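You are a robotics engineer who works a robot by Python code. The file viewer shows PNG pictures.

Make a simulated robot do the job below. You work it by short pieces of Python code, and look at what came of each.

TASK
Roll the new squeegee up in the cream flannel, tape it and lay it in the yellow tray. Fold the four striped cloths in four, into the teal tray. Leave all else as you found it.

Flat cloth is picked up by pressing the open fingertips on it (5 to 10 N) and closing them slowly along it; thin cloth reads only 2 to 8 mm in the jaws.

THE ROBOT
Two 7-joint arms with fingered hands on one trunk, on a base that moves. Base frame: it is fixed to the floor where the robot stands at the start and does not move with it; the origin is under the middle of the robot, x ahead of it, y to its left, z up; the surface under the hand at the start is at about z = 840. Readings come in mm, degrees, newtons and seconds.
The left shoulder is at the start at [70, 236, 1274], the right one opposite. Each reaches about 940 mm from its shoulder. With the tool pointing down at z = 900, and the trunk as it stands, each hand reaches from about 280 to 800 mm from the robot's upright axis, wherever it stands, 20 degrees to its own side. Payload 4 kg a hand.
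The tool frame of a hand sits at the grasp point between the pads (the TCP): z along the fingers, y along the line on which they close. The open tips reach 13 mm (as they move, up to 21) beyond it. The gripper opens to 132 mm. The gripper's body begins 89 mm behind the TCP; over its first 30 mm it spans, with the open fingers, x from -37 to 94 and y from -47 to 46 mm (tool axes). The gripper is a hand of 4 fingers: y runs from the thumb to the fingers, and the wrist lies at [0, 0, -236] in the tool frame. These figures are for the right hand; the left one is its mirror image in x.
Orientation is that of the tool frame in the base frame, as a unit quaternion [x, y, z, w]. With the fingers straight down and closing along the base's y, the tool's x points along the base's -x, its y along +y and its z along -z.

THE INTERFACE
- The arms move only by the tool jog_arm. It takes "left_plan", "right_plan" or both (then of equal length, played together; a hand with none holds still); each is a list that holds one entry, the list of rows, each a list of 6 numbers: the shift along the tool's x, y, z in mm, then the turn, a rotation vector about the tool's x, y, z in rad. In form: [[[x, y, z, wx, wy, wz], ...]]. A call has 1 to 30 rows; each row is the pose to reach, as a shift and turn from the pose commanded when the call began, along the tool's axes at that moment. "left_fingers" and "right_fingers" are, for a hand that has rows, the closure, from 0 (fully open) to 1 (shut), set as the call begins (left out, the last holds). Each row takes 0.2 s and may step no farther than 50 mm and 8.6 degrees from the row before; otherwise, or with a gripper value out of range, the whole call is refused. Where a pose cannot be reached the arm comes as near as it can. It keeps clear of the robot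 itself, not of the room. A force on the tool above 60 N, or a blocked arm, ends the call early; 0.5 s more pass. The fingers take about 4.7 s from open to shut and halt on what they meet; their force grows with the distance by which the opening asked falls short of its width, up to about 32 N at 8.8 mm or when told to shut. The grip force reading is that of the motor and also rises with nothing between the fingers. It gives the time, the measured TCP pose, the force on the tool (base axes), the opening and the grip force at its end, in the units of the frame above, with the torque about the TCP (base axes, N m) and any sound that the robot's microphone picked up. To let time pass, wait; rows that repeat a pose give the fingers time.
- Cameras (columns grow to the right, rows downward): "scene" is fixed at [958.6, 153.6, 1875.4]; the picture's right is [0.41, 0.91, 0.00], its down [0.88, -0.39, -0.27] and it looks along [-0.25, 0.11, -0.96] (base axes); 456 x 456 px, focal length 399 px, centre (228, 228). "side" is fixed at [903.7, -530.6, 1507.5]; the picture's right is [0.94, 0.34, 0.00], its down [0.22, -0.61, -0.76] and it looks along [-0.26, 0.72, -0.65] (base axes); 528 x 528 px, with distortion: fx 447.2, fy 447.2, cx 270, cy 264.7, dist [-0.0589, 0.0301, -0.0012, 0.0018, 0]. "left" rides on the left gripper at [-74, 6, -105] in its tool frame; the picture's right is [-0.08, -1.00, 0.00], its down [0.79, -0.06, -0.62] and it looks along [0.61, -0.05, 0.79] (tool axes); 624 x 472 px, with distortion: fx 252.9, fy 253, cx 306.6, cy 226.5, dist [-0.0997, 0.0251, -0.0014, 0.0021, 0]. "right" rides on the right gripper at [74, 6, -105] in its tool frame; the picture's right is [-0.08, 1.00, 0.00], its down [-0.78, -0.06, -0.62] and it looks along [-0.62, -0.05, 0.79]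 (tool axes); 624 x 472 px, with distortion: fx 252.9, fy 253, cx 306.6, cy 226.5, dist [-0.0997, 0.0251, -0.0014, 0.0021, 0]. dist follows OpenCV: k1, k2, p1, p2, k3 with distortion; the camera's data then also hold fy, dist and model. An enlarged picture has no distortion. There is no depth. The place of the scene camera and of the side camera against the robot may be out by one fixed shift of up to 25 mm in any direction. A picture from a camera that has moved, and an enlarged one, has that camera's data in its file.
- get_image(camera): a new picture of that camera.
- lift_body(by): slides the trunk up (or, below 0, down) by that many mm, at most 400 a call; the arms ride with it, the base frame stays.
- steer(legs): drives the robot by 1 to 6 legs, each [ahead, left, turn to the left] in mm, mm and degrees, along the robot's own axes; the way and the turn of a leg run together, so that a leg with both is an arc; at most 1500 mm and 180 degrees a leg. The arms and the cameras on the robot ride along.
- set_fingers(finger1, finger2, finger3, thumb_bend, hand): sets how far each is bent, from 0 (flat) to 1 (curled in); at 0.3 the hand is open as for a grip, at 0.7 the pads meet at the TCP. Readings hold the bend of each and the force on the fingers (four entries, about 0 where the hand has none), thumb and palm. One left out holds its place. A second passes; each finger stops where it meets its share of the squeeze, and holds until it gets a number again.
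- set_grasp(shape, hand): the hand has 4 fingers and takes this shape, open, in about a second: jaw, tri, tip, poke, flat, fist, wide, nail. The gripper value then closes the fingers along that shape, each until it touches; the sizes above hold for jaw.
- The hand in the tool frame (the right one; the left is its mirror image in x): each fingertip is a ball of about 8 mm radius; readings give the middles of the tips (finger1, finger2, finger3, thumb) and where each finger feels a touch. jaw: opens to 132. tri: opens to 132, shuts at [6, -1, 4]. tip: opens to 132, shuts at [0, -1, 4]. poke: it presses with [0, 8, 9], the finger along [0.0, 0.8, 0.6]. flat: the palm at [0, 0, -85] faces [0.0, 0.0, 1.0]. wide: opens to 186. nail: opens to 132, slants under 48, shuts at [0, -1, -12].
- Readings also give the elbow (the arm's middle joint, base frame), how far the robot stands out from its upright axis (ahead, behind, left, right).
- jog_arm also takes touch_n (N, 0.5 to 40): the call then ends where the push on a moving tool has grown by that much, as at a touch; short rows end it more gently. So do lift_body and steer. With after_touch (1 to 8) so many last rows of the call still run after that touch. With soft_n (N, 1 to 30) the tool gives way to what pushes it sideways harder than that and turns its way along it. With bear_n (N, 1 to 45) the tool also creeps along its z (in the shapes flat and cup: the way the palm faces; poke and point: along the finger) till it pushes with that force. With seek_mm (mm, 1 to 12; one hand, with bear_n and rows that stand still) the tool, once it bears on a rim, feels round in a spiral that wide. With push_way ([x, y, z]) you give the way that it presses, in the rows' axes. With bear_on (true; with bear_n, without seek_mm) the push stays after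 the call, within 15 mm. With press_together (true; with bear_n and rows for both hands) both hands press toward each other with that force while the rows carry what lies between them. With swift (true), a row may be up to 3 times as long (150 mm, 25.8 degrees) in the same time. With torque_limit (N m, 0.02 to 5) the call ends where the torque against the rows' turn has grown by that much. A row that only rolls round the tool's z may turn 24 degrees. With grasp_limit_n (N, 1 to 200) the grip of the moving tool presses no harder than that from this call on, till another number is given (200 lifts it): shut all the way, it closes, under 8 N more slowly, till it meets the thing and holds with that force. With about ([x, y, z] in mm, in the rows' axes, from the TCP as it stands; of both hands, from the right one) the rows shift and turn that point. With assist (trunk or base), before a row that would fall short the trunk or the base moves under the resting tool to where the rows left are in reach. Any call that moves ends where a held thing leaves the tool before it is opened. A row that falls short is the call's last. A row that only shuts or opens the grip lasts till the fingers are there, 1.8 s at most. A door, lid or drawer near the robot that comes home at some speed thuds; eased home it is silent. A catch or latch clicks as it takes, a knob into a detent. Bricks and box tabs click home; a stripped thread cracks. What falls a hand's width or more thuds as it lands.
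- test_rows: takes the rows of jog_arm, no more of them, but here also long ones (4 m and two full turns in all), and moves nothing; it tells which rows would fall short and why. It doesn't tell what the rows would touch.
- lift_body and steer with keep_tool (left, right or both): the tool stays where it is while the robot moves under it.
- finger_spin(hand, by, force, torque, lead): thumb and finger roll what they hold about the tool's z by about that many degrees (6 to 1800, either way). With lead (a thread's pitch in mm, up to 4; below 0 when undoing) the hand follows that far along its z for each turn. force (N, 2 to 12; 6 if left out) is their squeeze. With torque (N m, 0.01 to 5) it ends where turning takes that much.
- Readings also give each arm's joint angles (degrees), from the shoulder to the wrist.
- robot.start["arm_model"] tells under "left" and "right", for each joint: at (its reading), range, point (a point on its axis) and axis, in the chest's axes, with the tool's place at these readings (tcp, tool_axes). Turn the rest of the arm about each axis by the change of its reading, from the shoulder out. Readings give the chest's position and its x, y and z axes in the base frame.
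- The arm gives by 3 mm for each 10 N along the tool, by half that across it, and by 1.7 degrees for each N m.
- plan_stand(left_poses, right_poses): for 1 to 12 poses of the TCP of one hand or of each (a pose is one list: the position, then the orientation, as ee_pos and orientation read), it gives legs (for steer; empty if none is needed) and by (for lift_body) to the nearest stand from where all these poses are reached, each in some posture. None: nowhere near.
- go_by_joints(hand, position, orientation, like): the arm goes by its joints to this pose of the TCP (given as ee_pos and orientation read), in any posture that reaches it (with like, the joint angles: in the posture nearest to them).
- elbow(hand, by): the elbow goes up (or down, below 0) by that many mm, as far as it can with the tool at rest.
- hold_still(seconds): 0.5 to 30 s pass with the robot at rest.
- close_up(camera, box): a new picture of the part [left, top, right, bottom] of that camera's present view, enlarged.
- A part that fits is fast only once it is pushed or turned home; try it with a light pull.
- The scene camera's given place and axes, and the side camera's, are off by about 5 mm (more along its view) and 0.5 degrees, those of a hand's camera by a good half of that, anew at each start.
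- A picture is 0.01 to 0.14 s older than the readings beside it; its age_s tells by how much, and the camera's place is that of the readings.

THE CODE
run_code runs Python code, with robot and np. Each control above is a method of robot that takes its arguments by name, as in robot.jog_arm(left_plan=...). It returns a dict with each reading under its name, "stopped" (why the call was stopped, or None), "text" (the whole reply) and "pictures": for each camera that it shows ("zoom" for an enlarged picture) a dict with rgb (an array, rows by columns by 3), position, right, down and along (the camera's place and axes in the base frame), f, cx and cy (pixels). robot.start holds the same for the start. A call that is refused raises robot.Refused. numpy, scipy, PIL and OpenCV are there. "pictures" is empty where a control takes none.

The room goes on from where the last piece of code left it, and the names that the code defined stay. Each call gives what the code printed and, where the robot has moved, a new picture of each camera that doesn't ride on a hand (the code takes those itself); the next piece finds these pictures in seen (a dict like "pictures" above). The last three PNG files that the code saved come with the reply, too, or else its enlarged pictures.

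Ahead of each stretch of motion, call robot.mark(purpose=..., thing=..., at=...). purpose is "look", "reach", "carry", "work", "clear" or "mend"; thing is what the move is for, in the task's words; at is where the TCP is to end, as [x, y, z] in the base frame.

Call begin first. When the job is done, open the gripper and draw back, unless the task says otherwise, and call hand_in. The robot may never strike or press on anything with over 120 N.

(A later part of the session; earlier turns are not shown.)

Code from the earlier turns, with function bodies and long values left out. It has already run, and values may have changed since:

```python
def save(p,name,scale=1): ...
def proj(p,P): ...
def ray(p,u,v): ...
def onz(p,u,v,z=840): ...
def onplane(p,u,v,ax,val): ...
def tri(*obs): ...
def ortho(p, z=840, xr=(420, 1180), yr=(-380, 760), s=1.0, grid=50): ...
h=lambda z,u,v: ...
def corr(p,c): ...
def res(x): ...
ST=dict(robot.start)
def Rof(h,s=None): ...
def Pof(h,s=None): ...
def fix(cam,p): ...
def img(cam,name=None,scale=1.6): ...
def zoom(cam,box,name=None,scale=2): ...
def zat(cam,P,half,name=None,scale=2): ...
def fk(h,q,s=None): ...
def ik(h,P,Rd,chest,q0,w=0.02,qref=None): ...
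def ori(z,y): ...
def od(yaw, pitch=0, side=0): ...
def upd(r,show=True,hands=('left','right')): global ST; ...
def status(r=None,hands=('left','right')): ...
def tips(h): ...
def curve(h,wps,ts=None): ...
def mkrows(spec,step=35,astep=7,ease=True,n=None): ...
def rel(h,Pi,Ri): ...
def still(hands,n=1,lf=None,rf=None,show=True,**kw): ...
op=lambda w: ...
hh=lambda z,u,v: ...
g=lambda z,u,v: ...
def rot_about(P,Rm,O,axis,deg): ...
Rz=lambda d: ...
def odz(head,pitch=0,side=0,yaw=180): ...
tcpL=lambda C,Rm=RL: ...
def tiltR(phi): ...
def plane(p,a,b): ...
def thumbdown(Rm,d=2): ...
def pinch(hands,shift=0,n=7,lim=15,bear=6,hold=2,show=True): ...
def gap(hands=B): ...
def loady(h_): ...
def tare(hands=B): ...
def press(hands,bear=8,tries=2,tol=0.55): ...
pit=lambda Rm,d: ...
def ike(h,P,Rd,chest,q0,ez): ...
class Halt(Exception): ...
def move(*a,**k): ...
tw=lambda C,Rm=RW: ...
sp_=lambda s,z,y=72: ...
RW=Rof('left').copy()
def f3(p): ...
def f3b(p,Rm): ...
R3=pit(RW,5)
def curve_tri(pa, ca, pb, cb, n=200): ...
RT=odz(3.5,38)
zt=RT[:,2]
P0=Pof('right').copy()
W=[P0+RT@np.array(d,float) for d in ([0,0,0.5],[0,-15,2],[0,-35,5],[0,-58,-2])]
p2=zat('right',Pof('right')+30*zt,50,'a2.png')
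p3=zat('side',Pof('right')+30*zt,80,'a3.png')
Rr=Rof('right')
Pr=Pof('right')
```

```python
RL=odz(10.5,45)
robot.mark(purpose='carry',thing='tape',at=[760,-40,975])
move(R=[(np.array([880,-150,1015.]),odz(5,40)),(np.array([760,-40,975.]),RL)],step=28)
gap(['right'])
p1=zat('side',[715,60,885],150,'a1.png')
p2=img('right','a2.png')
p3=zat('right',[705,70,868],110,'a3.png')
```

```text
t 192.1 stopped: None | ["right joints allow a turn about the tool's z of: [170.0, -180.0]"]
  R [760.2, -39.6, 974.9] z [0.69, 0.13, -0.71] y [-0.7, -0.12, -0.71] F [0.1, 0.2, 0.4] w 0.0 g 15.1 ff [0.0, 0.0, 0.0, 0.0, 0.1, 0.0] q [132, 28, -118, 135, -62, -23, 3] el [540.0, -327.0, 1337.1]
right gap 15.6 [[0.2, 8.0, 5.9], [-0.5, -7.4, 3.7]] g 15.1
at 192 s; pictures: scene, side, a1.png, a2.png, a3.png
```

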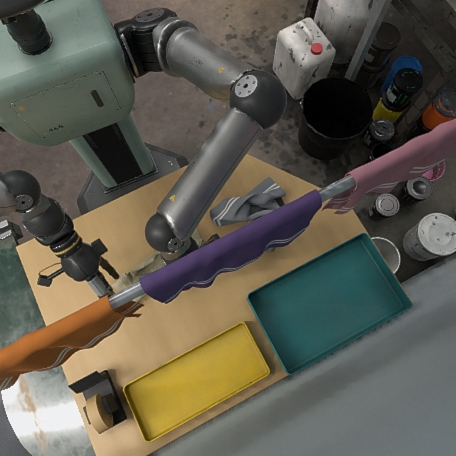

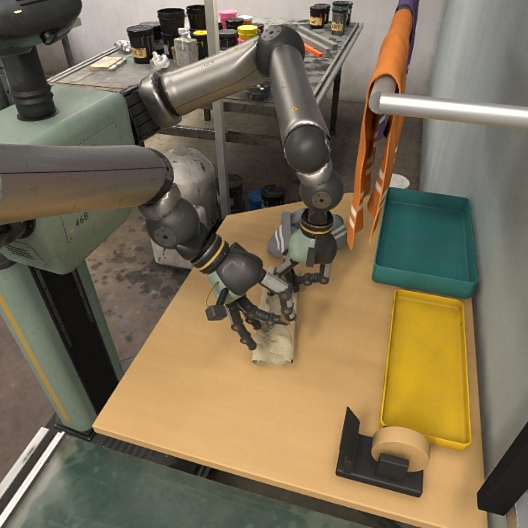

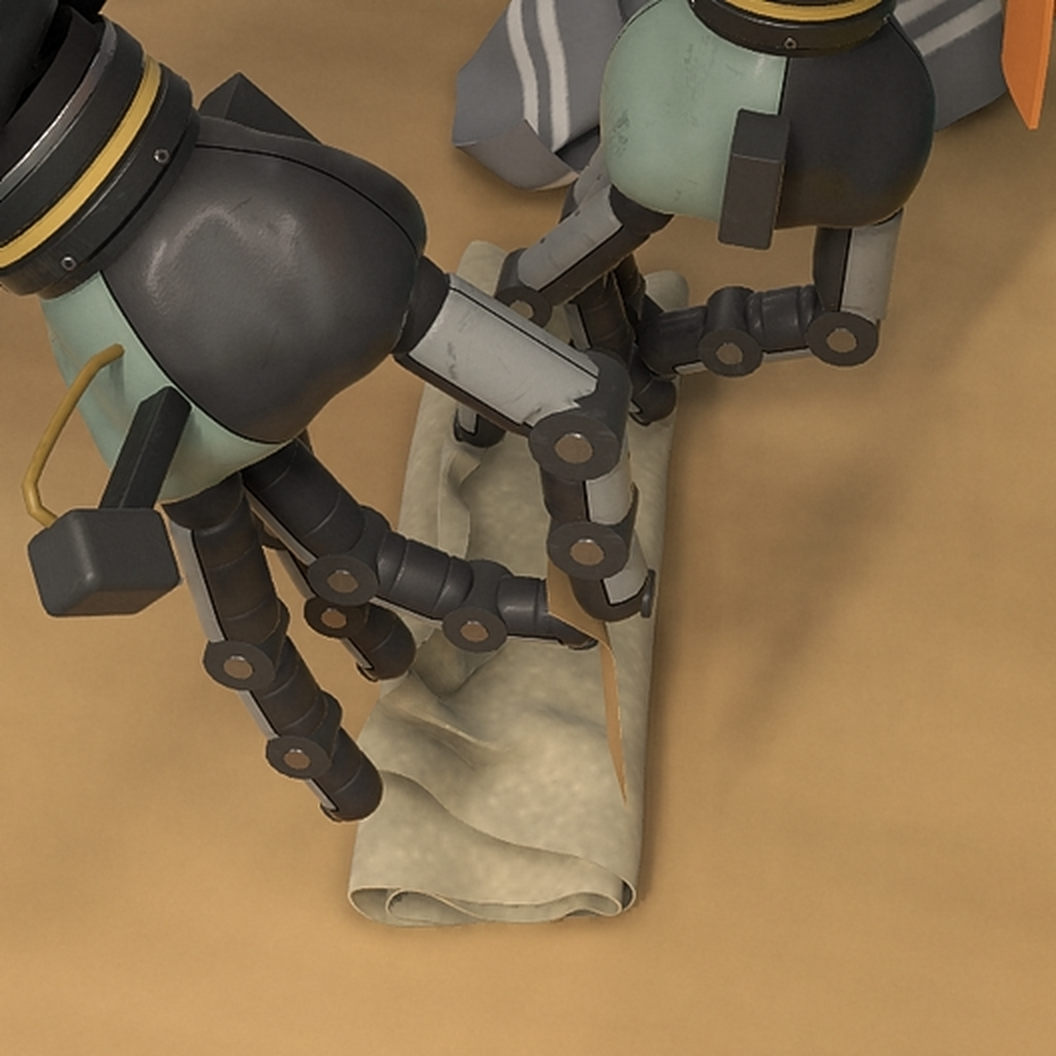

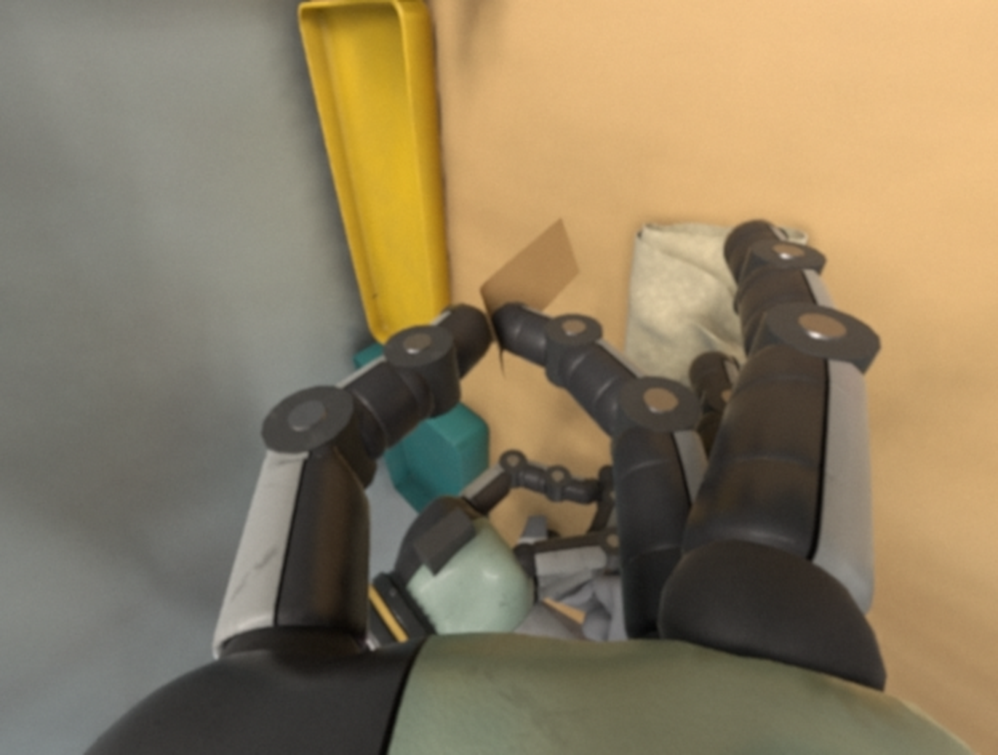

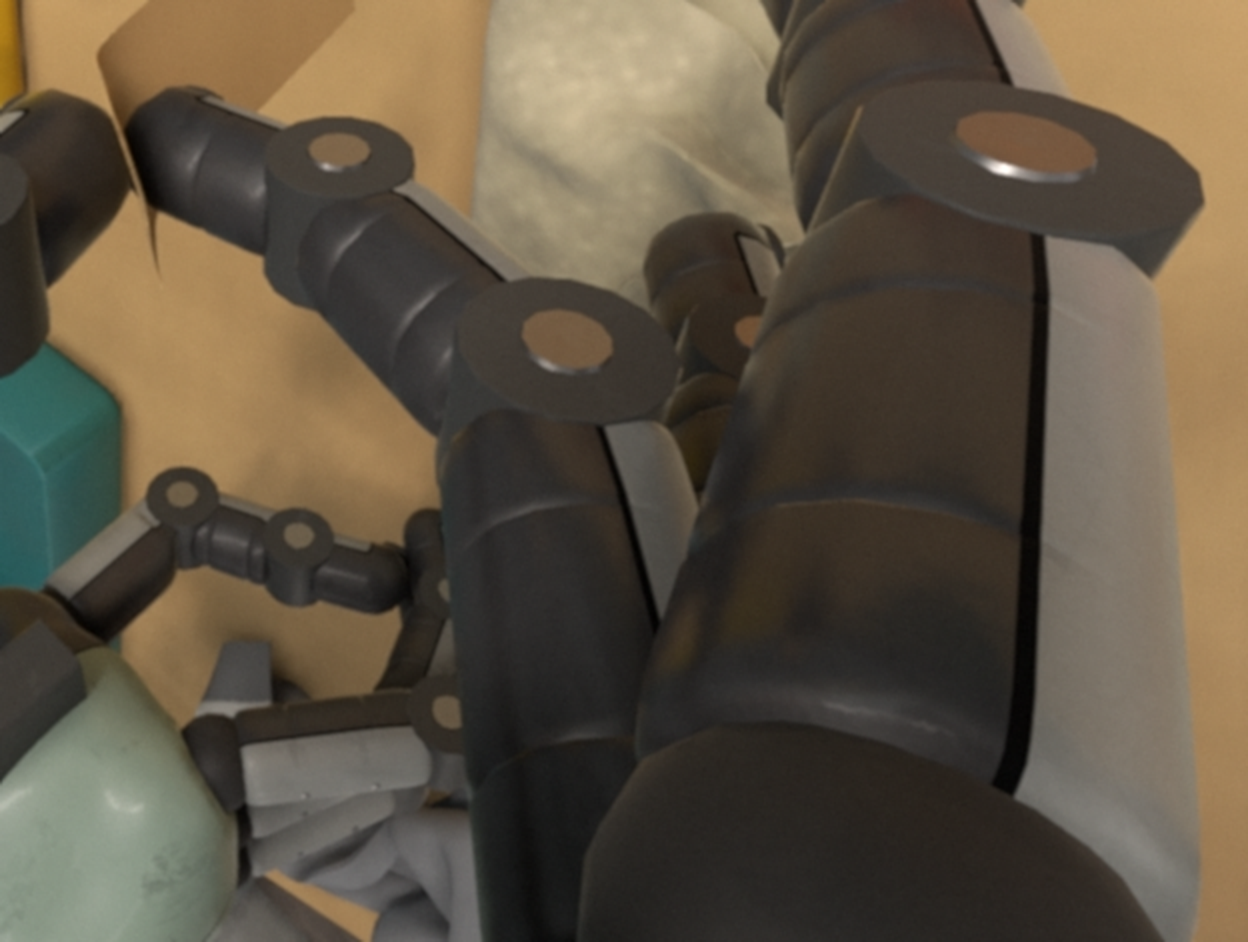

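```python
for nm,pts,z in (('fold',[(445,460),(438,510),(440,560),(420,670)],870),('hemedge',[(478,460),(462,490),(472,520),(470,560),(460,685)],873),('near',[(420,400),(400,520),(362,740),(350,880)],855),('far',[(675,430),(660,580),(648,750),(636,890)],848)):
    print(nm,[onz(*hh(p1,u,v),z) for u,v in pts])
Rr=Rof('right');Pr=Pof('right')
for nm,a,b in (('end R',(561,218),(626,805)),('end L',(579,269),(620,712)),('kink R',(481,289),(600,640))):
    c,e=tri(g(p2,*a),hh(p1,*b)); print(nm,c,e,Rr.T@(c-Pr))
q1=zat('side',[690,75,870],55,'a1.png')
q2=zat('scene',[700,70,870],130,'a2.png')
q3=zat('left',[700,70,868],70,'a3.png')
```

```text
fold [array([676.6,  92.4, 870. ]), array([681.8,  72.1, 870. ]), array([689.4,  53.3, 870. ]), array([698.7,  11.9, 870. ])]
hemedge [array([686.9,  92.9, 873. ]), array([686.7,  79.5, 873. ]), array([693.7,  68.8, 873. ]), array([698.5,  53.6, 873. ]), array([712.,   8., 873.])]
near [array([654.7, 129.2, 855. ]), array([667.3,  78.1, 855. ]), array([687.6,  -5.3, 855. ]), array([702.2, -51.5, 855. ])]
far [array([732. , 150.1, 848. ]), array([746.4,  87.2, 848. ]), array([762.3,  23.7, 848. ]), array([773.7, -23.8, 848. ])]
end R [777.6 -55.9 919.2] [2.3, 2.3] [19.2 29.2 49.5]
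end L [767.3 -33.8 919.3] [6.8, 6.8] [-4.4 33.5 45.1]
kink R [768.7 -51.2 970.5] [2.4, 2.4] [12.9 -1.4  7.6]
at 192 s; pictures: a1.png, a2.png, a3.png
```

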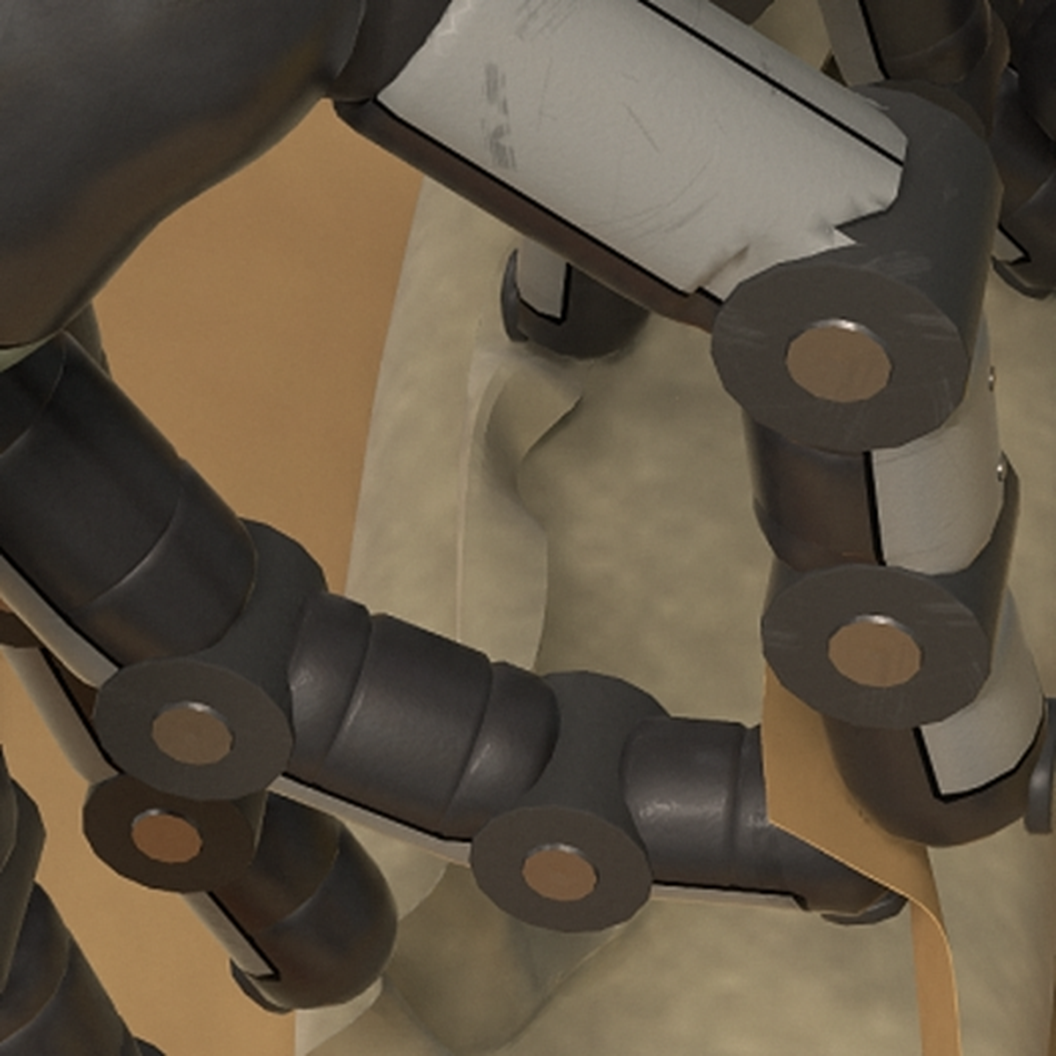

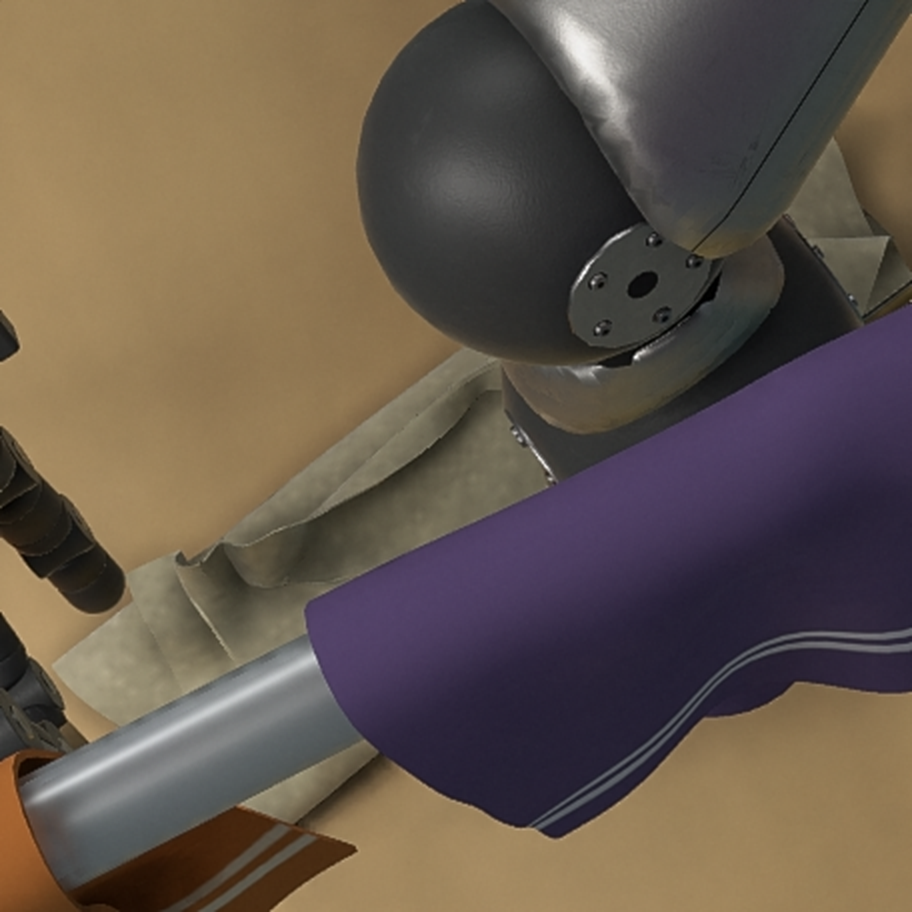

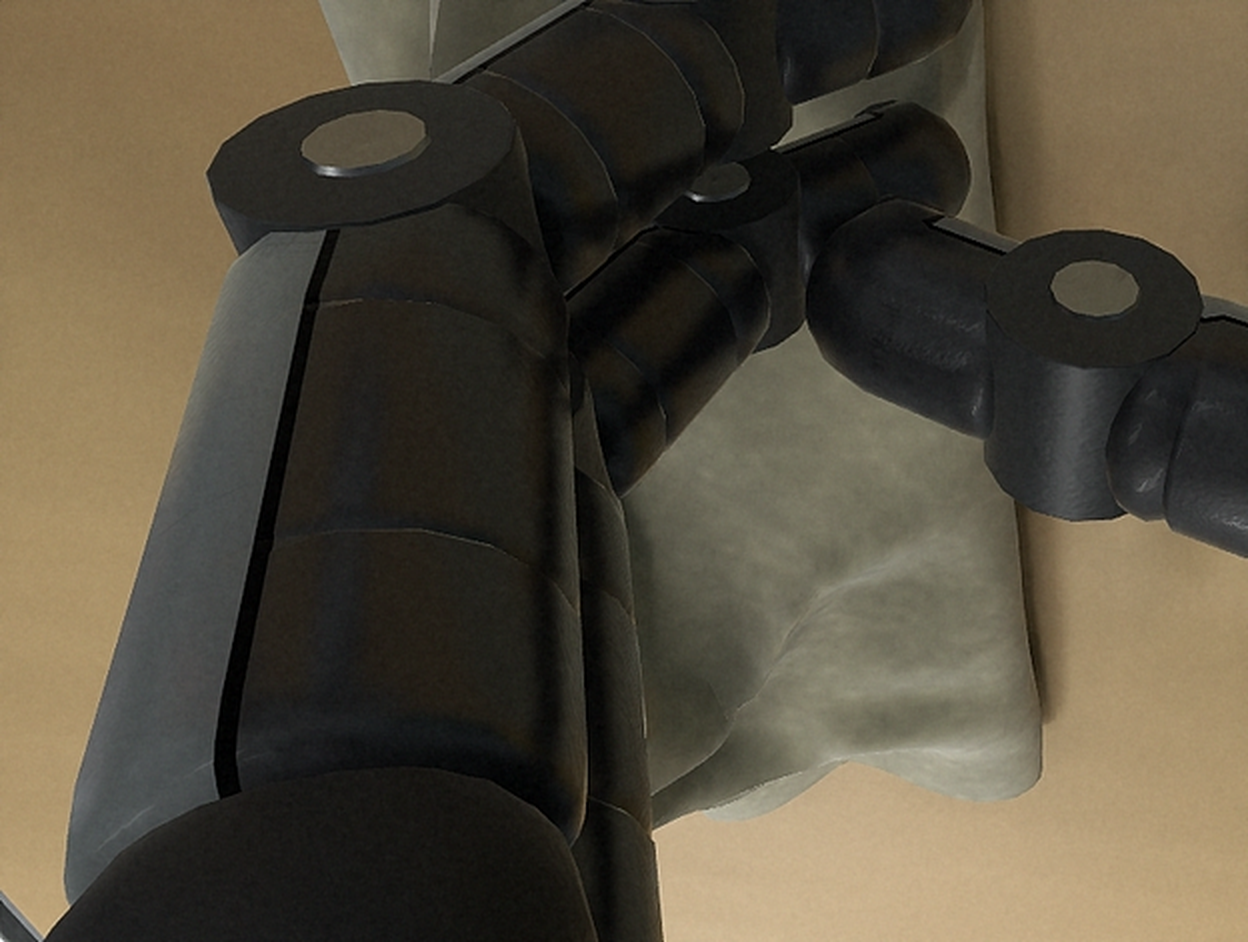

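```python
print(np.array(ST['right_fingertips']),np.array(ST['left_fingertips']))
def hand_pts(h,P,Rm,ft=None):
    ft=np.array(ST[h+'_fingertips'] if ft is None else ft,float); m=1 if h=='right' else -1
    S=[]
    def chain(pts,r):
        pts=np.array(pts,float)
        for a,b in zip(pts[:-1],pts[1:]):
            for s in np.linspace(0,1,max(2,int(np.linalg.norm(b-a)/6))): S.append([*(a+(b-a)*s),r])
    for i in range(4):
        t=ft[i]; sg=-1 if i==3 else 1; y=sg*t[1]
        ky=np.interp(y,[-20,8,24,74,100],[48,54,58,66,62]); kz=np.interp(y,[-20,8,74,100],[-35,-40,-48,-52])
        mid=np.array([t[0],sg*(y+ky)/2+sg*4,(t[2]+kz)/2+4])
        chain([t,mid,[t[0],sg*ky,kz],[t[0],sg*30,-89]],11)
    chain([[0,0,-125],[0,0,-236]],46)
    chain([[-m*52,0,-112],[-m*52,0,-145]],15)
    chain([[m*45,6,-125],[m*76,6,-112]],22)
    S=np.array(S); return np.c_[P+S[:,:3]@Rm.T,S[:,3]]
def hclear(Lp,Rp,lft=None,rft=None):
    a=hand_pts('left',*Lp,lft); b=hand_pts('right',*Rp,rft)
    d=np.linalg.norm(a[:,None,:3]-b[None,:,:3],axis=2)-a[:,None,3]-b[None,:,3]
    i,j=np.unravel_index(d.argmin(),d.shape); return round(d.min(),1),a[i,:3].round(),b[j,:3].round()
def low(h,P,Rm,ft=None):
    a=hand_pts(h,P,Rm,ft); return round((a[:,2]-a[:,3]+3).min(),1)
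HD=13.6; U=np.array([np.cos(np.radians(HD)),np.sin(np.radians(HD)),0]); V=np.array([-U[1],U[0],0]); O=np.array([668.5,72,0])
def uv(u,v,z): return O+u*U+v*V+np.array([0,0,z])
def rp(u,z,pt,v=0): return (uv(u,v+3,z),odz(HD,pt))
path=[rp(50,945,45),rp(46,924,45),rp(19,917,36),rp(0,896,26)]
for hd in (10,35,55,70):
    RLf=Rz(hd-10)@pit(RW,8)
    print('head',hd,RLf[:,2])
    hov=f3b(uv(75,75,895),RLf)
    print([hclear(hov,p)[0] for p in path], 'press',hclear(f3b(uv(46,0,872),RLf),path[-1]), hclear(f3b(uv(36,0,875),RLf),path[-1]))
    Pq,Rq=f3b(uv(46,0,872),RLf); print(Pq+np.array(ST['left_fingertips'])@Rq.T)
print([low('right',*p) for p in path])
```

```text
[[ 22.9  78.1   3.7]
 [  0.2   8.    5.9]
 [-23.9  77.4   3.6]
 [ -0.5  -7.4   3.7]] [[-23.   20.8   5.1]
 [  0.   21.5   4.3]
 [ 22.6  69.5   5.1]
 [  0.1  18.1 -17.4]]
head 10 [-0. -0. -1.]
[np.float64(53.9), np.float64(53.6), np.float64(61.0), np.float64(65.2)] press (np.float64(2.6), array([715.,  85., 917.]), array([692.,  81., 924.])) (np.float64(-7.8), array([705.,  82., 920.]), array([692.,  81., 924.]))
[[752.9 136.2 870.2]
 [756.1 113.4 871.6]
 [712.4  83.2 871.6]
 [759.5 114.4 893.2]]
head 35 [ 0. -0. -1.]
[np.float64(54.5), np.float64(52.6), np.float64(61.3), np.float64(64.1)] press (np.float64(1.8), array([715.,  86., 924.]), array([693.,  82., 932.])) (np.float64(-8.7), array([706.,  84., 927.]), array([693.,  82., 932.]))
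[[726.7 148.  870.2]
 [739.1 128.6 871.6]
 [712.4  82.8 871.6]
 [741.8 131.  893.2]]
head 55 [ 0. -0. -1.]
[np.float64(54.5), np.float64(51.7), np.float64(60.7), np.float64(63.4)] press (np.float64(0.6), array([714.,  87., 924.]), array([693.,  82., 932.])) (np.float64(-9.8), array([704.,  85., 927.]), array([693.,  82., 932.]))
[[703.6 148.6 870.2]
 [721.9 134.7 871.6]
 [712.4  82.5 871.6]
 [723.6 137.9 893.2]]
head 70 [ 0. -0. -1.]
[np.float64(54.3), np.float64(51.2), np.float64(60.3), np.float64(63.1)] press (np.float64(-0.3), array([713.,  87., 924.]), array([693.,  82., 932.])) (np.float64(-10.7), array([703.,  85., 927.]), array([693.,  82., 932.]))
[[686.9 143.9 870.2]
 [708.1 135.2 871.6]
 [712.5  82.3 871.6]
 [709.  138.7 893.2]]
[np.float64(879.2), np.float64(858.2), np.float64(860.1), np.float64(850.4)]
at 192 s; pictures: none, as the robot has not moved
```

```python
RWh=Rz(3)@RW
hov=f3b(uv(88,48,892),RWh)
tgt=rp(42,948,45)
print(hclear(hov,tgt), hclear(f3b(uv(46,0,872),RWh),rp(-5,899,33)),low('right',*rp(-5,899,33)))
robot.mark(purpose='carry',thing='tape',at=list(tgt[0]))
move(L=[f3b([696,114,895],R3),hov,hov],R=[(np.array([755,-30,972.]),RL),(np.array([738,15,962.]),odz(HD,45)),tgt],step=22)
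p1=zat('side',[715,75,895],90,'a1.png')
p2=zat('right',Pof('right')+np.array([5,0,-45]),60,'a2.png')
p3=img('left','a3.png')
```

```text
(np.float64(44.3), array([751., 142., 936.]), array([716.,  87., 951.])) (np.float64(18.5), array([721.,  85., 916.]), array([684.,  79., 930.])) 845.4
t 195.1 stopped: None | ["left joints allow a turn about the tool's z of: [170.0, -190.0]", "right joints allow a turn about the tool's z of: [150.0, -200.0]"]
  L [805.3, 178.2, 885.8] z [-0.14, -0.04, -0.99] y [-0.97, -0.21, 0.15] F [-0.1, 0.1, 0.3] w 16.9 g 0.1 ff [0.1, 0.0, 0.0, 0.1, 0.1, 0.0] q [115, 16, -124, 79, -71, 36, -18] el [608.9, 357.2, 1265.2]
  R [708.9, 84.2, 947.6] z [0.69, 0.16, -0.71] y [-0.69, -0.17, -0.71] F [0.2, 0.4, 0.4] w 0.0 g 14.7 ff [0.0, 0.1, 0.0, 0.0, 0.1, 0.0] q [129, 3, -111, 131, -68, -23, 24] el [570.1, -174.1, 1347.2]
at 195 s; pictures: scene, side, a1.png, a2.png, a3.png
```

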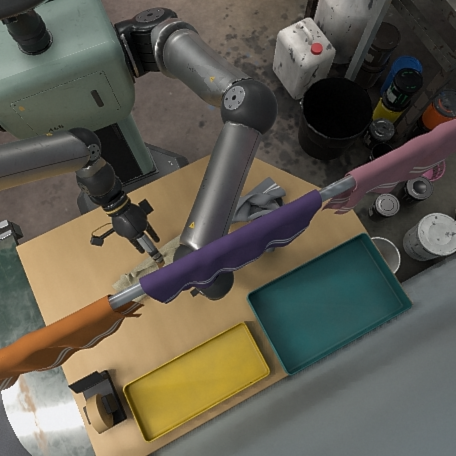

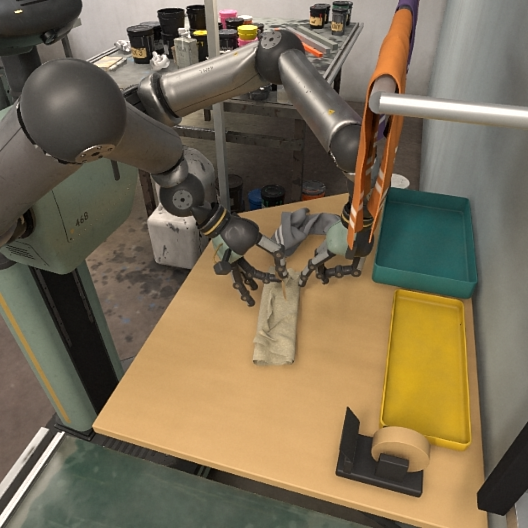

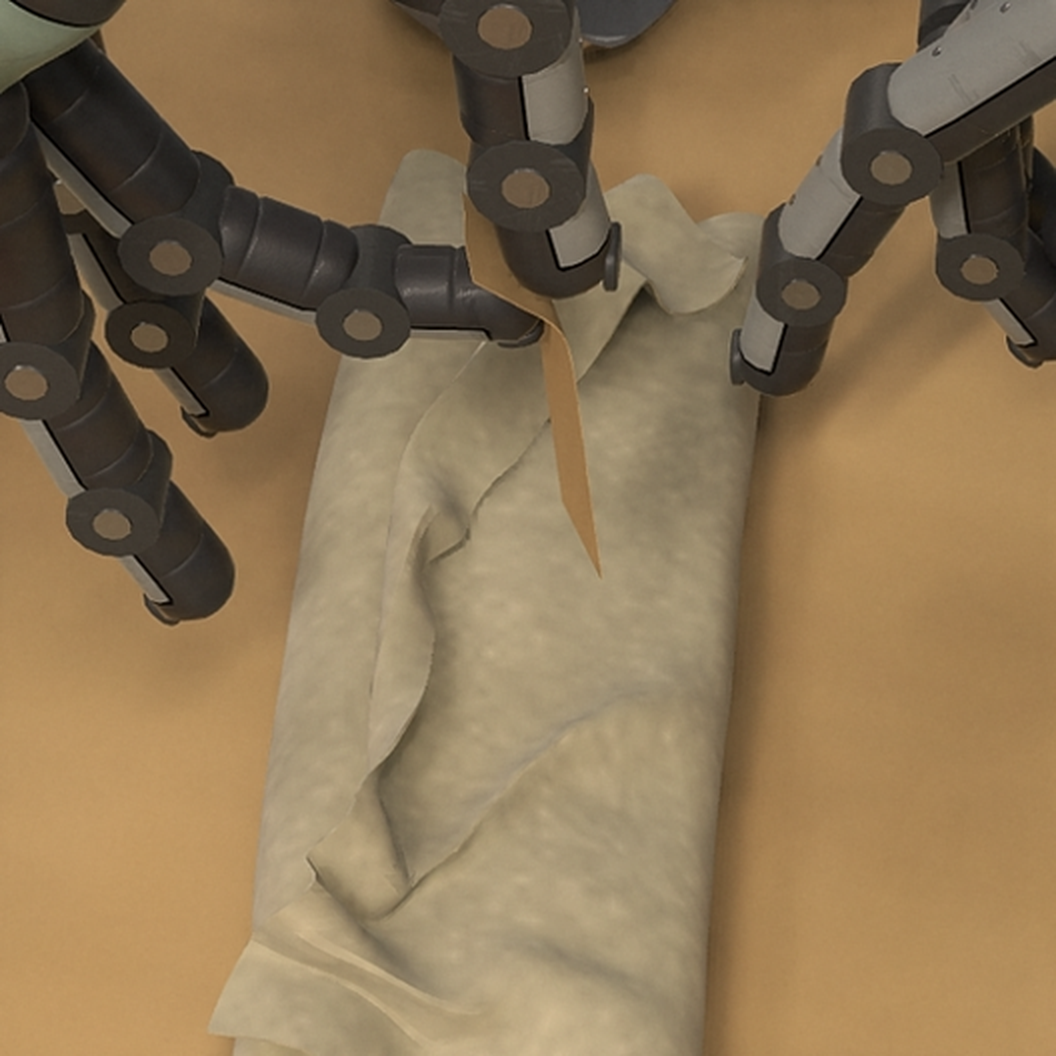

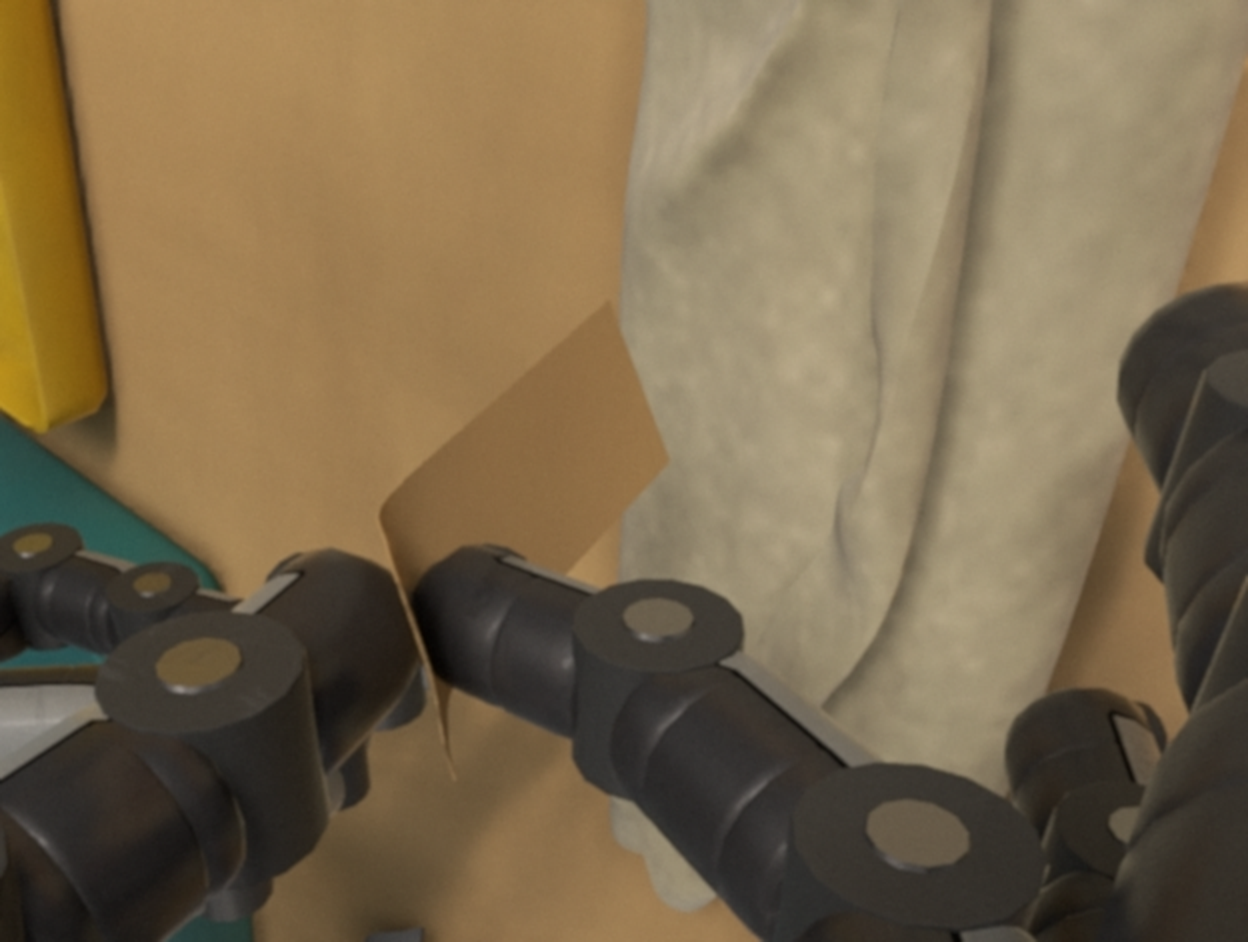

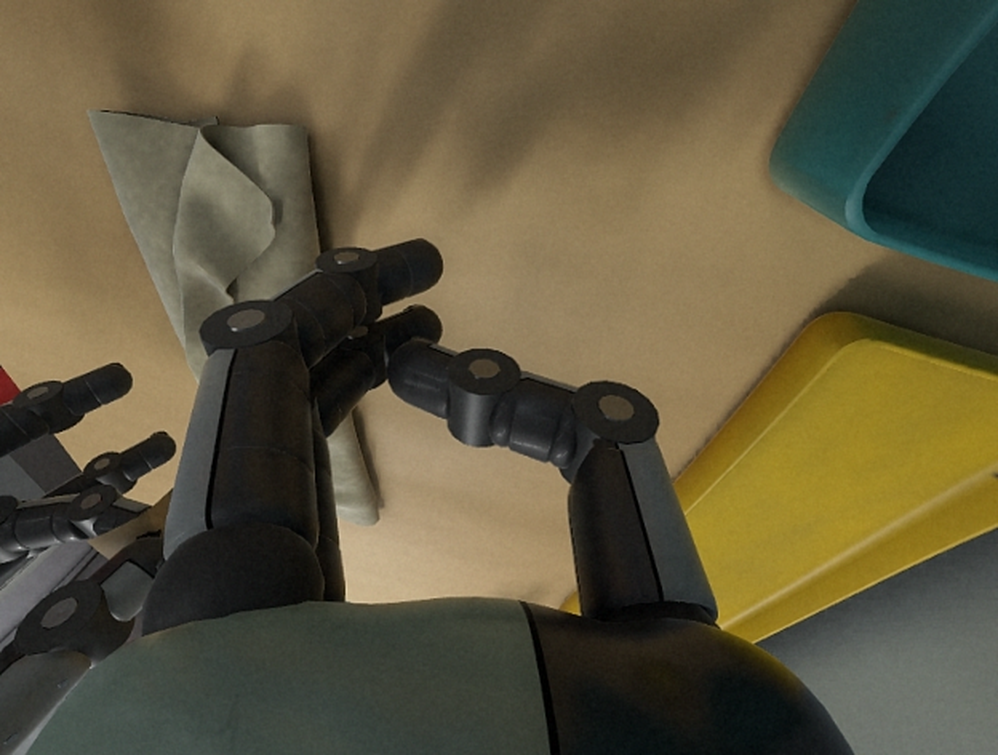

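```python
def touv(P): d=np.array(P)-O; return np.array([d@U,d@V,P[2]])
for nm,a,b in (('end R',(610,302),(602,578)),('end L',(668,460),(563,503)),('kink R',(381,512),(562,330)),('tip R',(456,780),(475,283))):
    c,e=tri(hh(p2,*a),hh(p1,*b)); print(nm,touv(c),e)
print('fold');
for r in curve_tri(p1,[(368,730),(378,650),(388,560),(402,470)],p2,[(990,0),(972,200),(945,380),(910,560),(870,650),(828,700)]): print(touv(r[0]),r[1])
print('hem')
for r in curve_tri(p1,[(385,760),(420,700),(433,640),(420,575),(468,530)],p2,[(895,0),(878,150),(875,300),(880,400),(860,470),(840,520),(850,570),(790,590),(750,650)]): print(touv(r[0]),r[1])
for z in (850,860): print('near side',[touv(onz(*hh(p1,u,v),z)) for u,v in [(300,550),(283,660),(270,760)]],'right',[touv(onz(*hh(p2,u,v),z)) for u,v in [(1200,200),(1110,490),(1060,650)]])
print('far',[touv(onz(*hh(p1,u,v),850)) for u,v in [(748,520),(733,680),(718,840)]],[touv(onz(*hh(p2,u,v),852)) for u,v in [(640,100),(622,280),(620,560)]])
```

```text
end R [ 57.3 -16.9 893. ] [1.9, 1.9]
end L [ 49.2   4.3 889.4] [1.7, 1.7]
kink R [ 49.7 -10.  942.5] [1.8, 1.8]
tip R [ 33.9   9.4 944. ] [5.6, 5.6]
fold
[ 20.6 -36.2 874.3] 0.0
[ 19.9 -15.5 872.3] 0.0
[ 19.3   6.5 872.3] 0.0
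[ 19.7  24.9 876.5] 0.1
hem
[ 26.  -52.3 885.8] 1.0
[ 29.1 -33.  879.2] 0.0
[ 29.  -11.5 871.8] 0.0
[ 25.7  -1.4 877.2] 0.0
[ 31.7  24.2 863.6] 0.0
near side [array([  0.5,  29.6, 850. ]), array([  0.8,   1.8, 850. ]), array([  1.6, -22.4, 850. ])] right [array([  3.2, -27.5, 850. ]), array([  3. ,   9.7, 850. ]), array([  2.9,  36. , 850. ])]
near side [array([  1.9,  19.6, 860. ]), array([  2.2,  -7.8, 860. ]), array([  3. , -31.6, 860. ])] right [array([  0.9, -30.1, 860. ]), array([  0.7,   4.9, 860. ]), array([  0.6,  29.6, 860. ])]
far [array([ 81.2,  45.9, 850. ]), array([ 80.8,   5.2, 850. ]), array([ 80.5, -32.8, 850. ])] [array([ 81.4, -32.6, 852. ]), array([ 83.6,  -5.4, 852. ]), array([ 81.7,  47.6, 852. ])]
at 195 s; pictures: none, as the robot has not moved
```

```python
W=[rp(40,924,45,2),rp(31,914,42,2),rp(14,905,37,1),rp(-1,897,32,0)]
print([low('right',*w) for w in W])
robot.mark(purpose='work',thing='tape',at=list(W[-1][0]))
move(R=W,step=9)
p1=zat('side',[700,75,880],70,'a1.png')
p2=zat('right',uv(25,0,872),50,'a2.png')
```

```text
[np.float64(858.2), np.float64(851.0), np.float64(847.0), np.float64(844.5)]
t 197.6 stopped: None | ["right joints allow a turn about the tool's z of: [150.0, -200.0]"]
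  R [666.1, 74.9, 897.4] z [0.52, 0.12, -0.85] y [-0.82, -0.2, -0.53] F [0.0, 0.5, 0.4] w 0.0 g 14.7 ff [0.0, 0.0, 0.0, 0.1, 0.0, 0.0] q [125, 4, -111, 131, -66, -15, 22] el [585.0, -179.9, 1325.2]
at 198 s; pictures: scene, side, a1.png, a2.png
```

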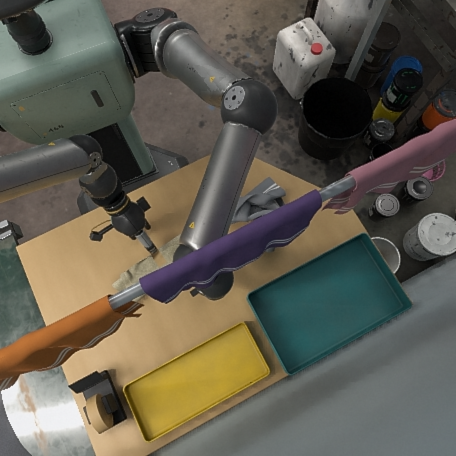

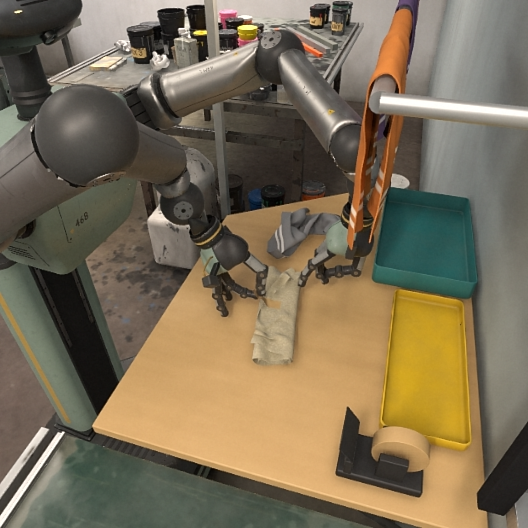

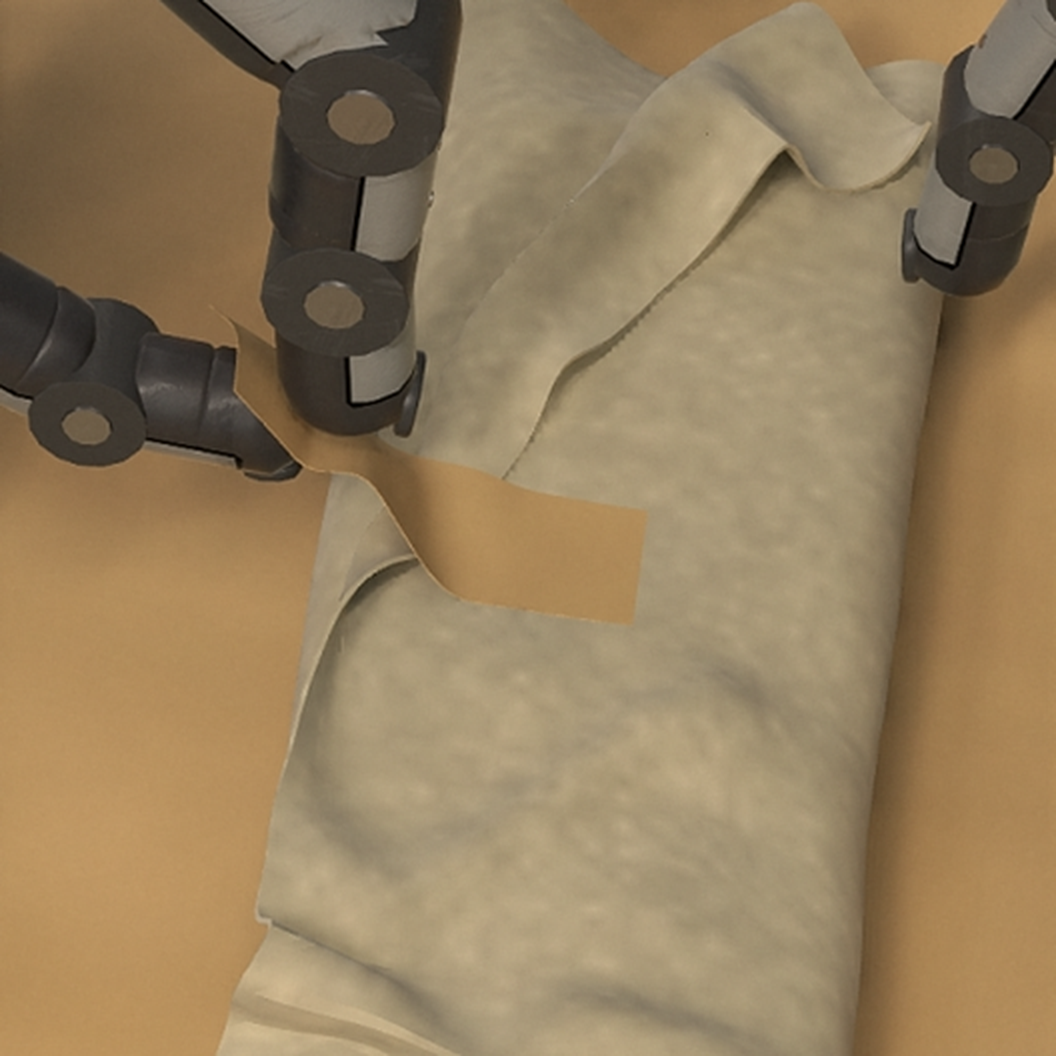

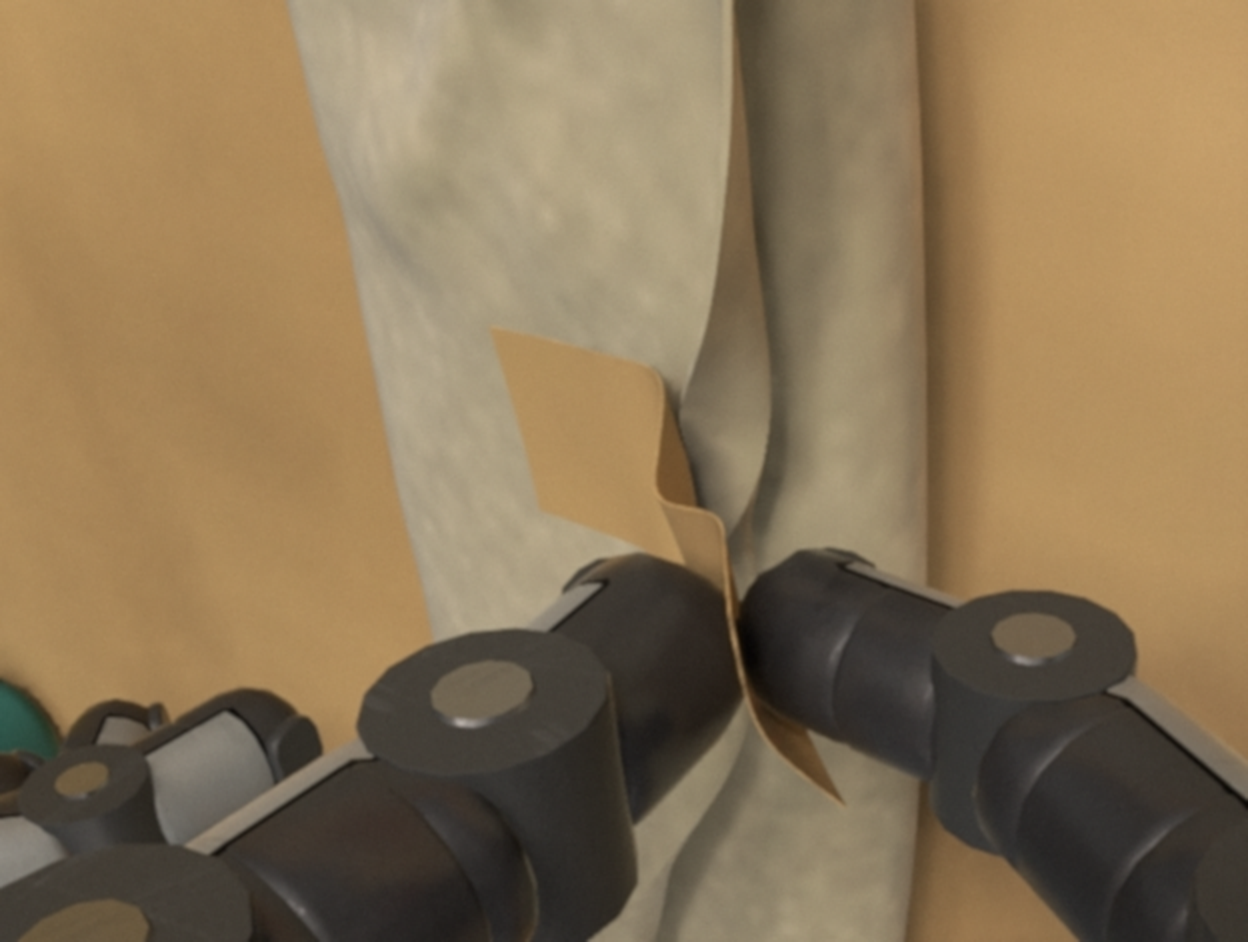

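```python
for nm,a,b in (('end R',(490,327),(633,626)),('end L',(541,510),(648,513)),('bend1 R',(657,370),(462,600)),('bend2 R',(660,497),(365,477)),('bend3 R',(722,518),(308,468)),('tip R',(846,806),(234,387))):
    c,e=tri(hh(p2,*a),hh(p1,*b)); print(nm,touv(c),e)
print('hem')
for r in curve_tri(p1,[(410,557),(360,585),(325,640),(290,750)],p2,[(683,412),(700,350),(718,250),(727,100),(728,0)]): print(touv(r[0]),r[1])
for z in (850,860): print('near side',[touv(onz(*hh(p1,u,v),z)) for u,v in [(327,490),(303,650),(270,850)]],'right',[touv(onz(*hh(p2,u,v),z)) for u,v in [(917,50),(927,400),(910,900)]])
print('far',[touv(onz(*hh(p1,u,v),850)) for u,v in [(935,350),(900,600),(868,850)]],[touv(onz(*hh(p2,u,v),852)) for u,v in [(300,50),(365,310),(430,620)]])
print('fold',[touv(onz(*hh(p2,u,v),870)) for u,v in [(735,20),(762,290),(770,420),(752,510),(740,740),(670,880)]])
```

```text
end R [ 44.1 -13.2 870.9] [1.5, 1.5]
end L [ 44.1  10.6 868.1] [1.6, 1.6]
bend1 R [ 21.1 -12.5 872.5] [1.6, 1.6]
bend2 R [  8.2 -10.  891.5] [1.6, 1.6]
bend3 R [  0.7 -10.3 892.8] [1.5, 1.5]
tip R [-11.5  13.9 890. ] [3.5, 3.5]
hem
[ 14.1 -11.6 878.7] 1.7
[  8.9 -18.3 882. ] 0.0
[  5.7 -28.5 881.8] 0.0
[  3.4 -46.8 880.2] 0.0
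near side [array([ -2.1,  30.7, 850. ]), array([ -1.5,  -0.4, 850. ]), array([ -1.2, -37.1, 850. ])] right [array([  2. , -39.2, 850. ]), array([  0.8,  -4.6, 850. ]), array([  3.2,  71.1, 850. ])]
near side [array([ -0.7,  20.7, 860. ]), array([ -0.1,  -9.9, 860. ]), array([  0.2, -46.1, 860. ])] right [array([ -2.9, -41.6, 860. ]), array([ -3.9,  -9.5, 860. ]), array([ -1.7,  60.5, 860. ])]
far [array([ 81.1,  67.9, 850. ]), array([ 79.1,  17.6, 850. ]), array([ 77.6, -28.8, 850. ])] [array([ 82.5, -36.5, 852. ]), array([ 82.3,  -4.8, 852. ]), array([ 84.7,  44.6, 852. ])]
fold [array([  9.2, -45.5, 870. ]), array([  8.3, -22.7, 870. ]), array([  8.4,  -9.6, 870. ]), array([ 11.5,   1.1, 870. ]), array([ 15.9,  33. , 870. ]), array([ 29.8,  61.8, 870. ])]
at 198 s; pictures: none, as the robot has not moved
```

```python
r1=rp(-11,889,25,0); l1=f3b(uv(37,-1,883),RWh)
print(hclear(l1,r1),hclear(f3b(uv(37,-1,877),RWh),r1),low('right',*r1))
robot.mark(purpose='work',thing='tape',at=list(f3b(uv(37,-1,877),RWh)[0]))
move(L=[f3b(uv(52,8,892),RWh),l1],R=[rp(-8,892,27),r1],step=14)
r=still(['left'],n=5,bear_n=5)
print(touv(tips('left')[2]))
p1=zat('side',[690,75,875],60,'a1.png')
p2=zat('right',uv(15,0,872),50,'a2.png')
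```

```text
(np.float64(4.1), array([705.,  80., 905.]), array([682.,  79., 916.])) (np.float64(5.9), array([708.,  81., 906.]), array([682.,  79., 916.])) 844.6
t 199.5 stopped: None | ["left joints allow a turn about the tool's z of: [180.0, -180.0]", "right joints allow a turn about the tool's z of: [160.0, -190.0]"]
  L [767.5, 117.2, 877.7] z [-0.14, -0.03, -0.99] y [-0.97, -0.22, 0.14] F [0.1, 0.1, 0.2] w 16.9 g 0.1 ff [0.1, 0.0, 0.1, 0.0, 0.0, 0.0] q [114, 14, -118, 86, -71, 32, -7] el [614.8, 339.0, 1259.0]
  R [658.1, 71.9, 889.1] z [0.41, 0.1, -0.91] y [-0.88, -0.22, -0.42] F [0.7, 0.3, 0.5] w 0.0 g 15.4 ff [0.1, 0.1, 0.1, 0.1, 0.0, 0.0] q [124, 6, -110, 128, -64, -7, 16] el [590.1, -195.1, 1317.9]
t 200.7 stopped: None | ["left joints allow a turn about the tool's z of: [180.0, -180.0]"]
  L [766.1, 116.5, 870.7] z [-0.14, -0.03, -0.99] y [-0.96, -0.22, 0.14] F [0.9, 0.5, 3.2] w 16.9 g 0.1 ff [0.0, 0.1, 0.1, 0.0, 0.1, 0.1] q [113, 14, -118, 86, -71, 32, -6] el [615.9, 339.0, 1255.0]
[ 34.7  -1.2 875.8]
at 201 s; pictures: scene, side, a1.png, a2.png
```

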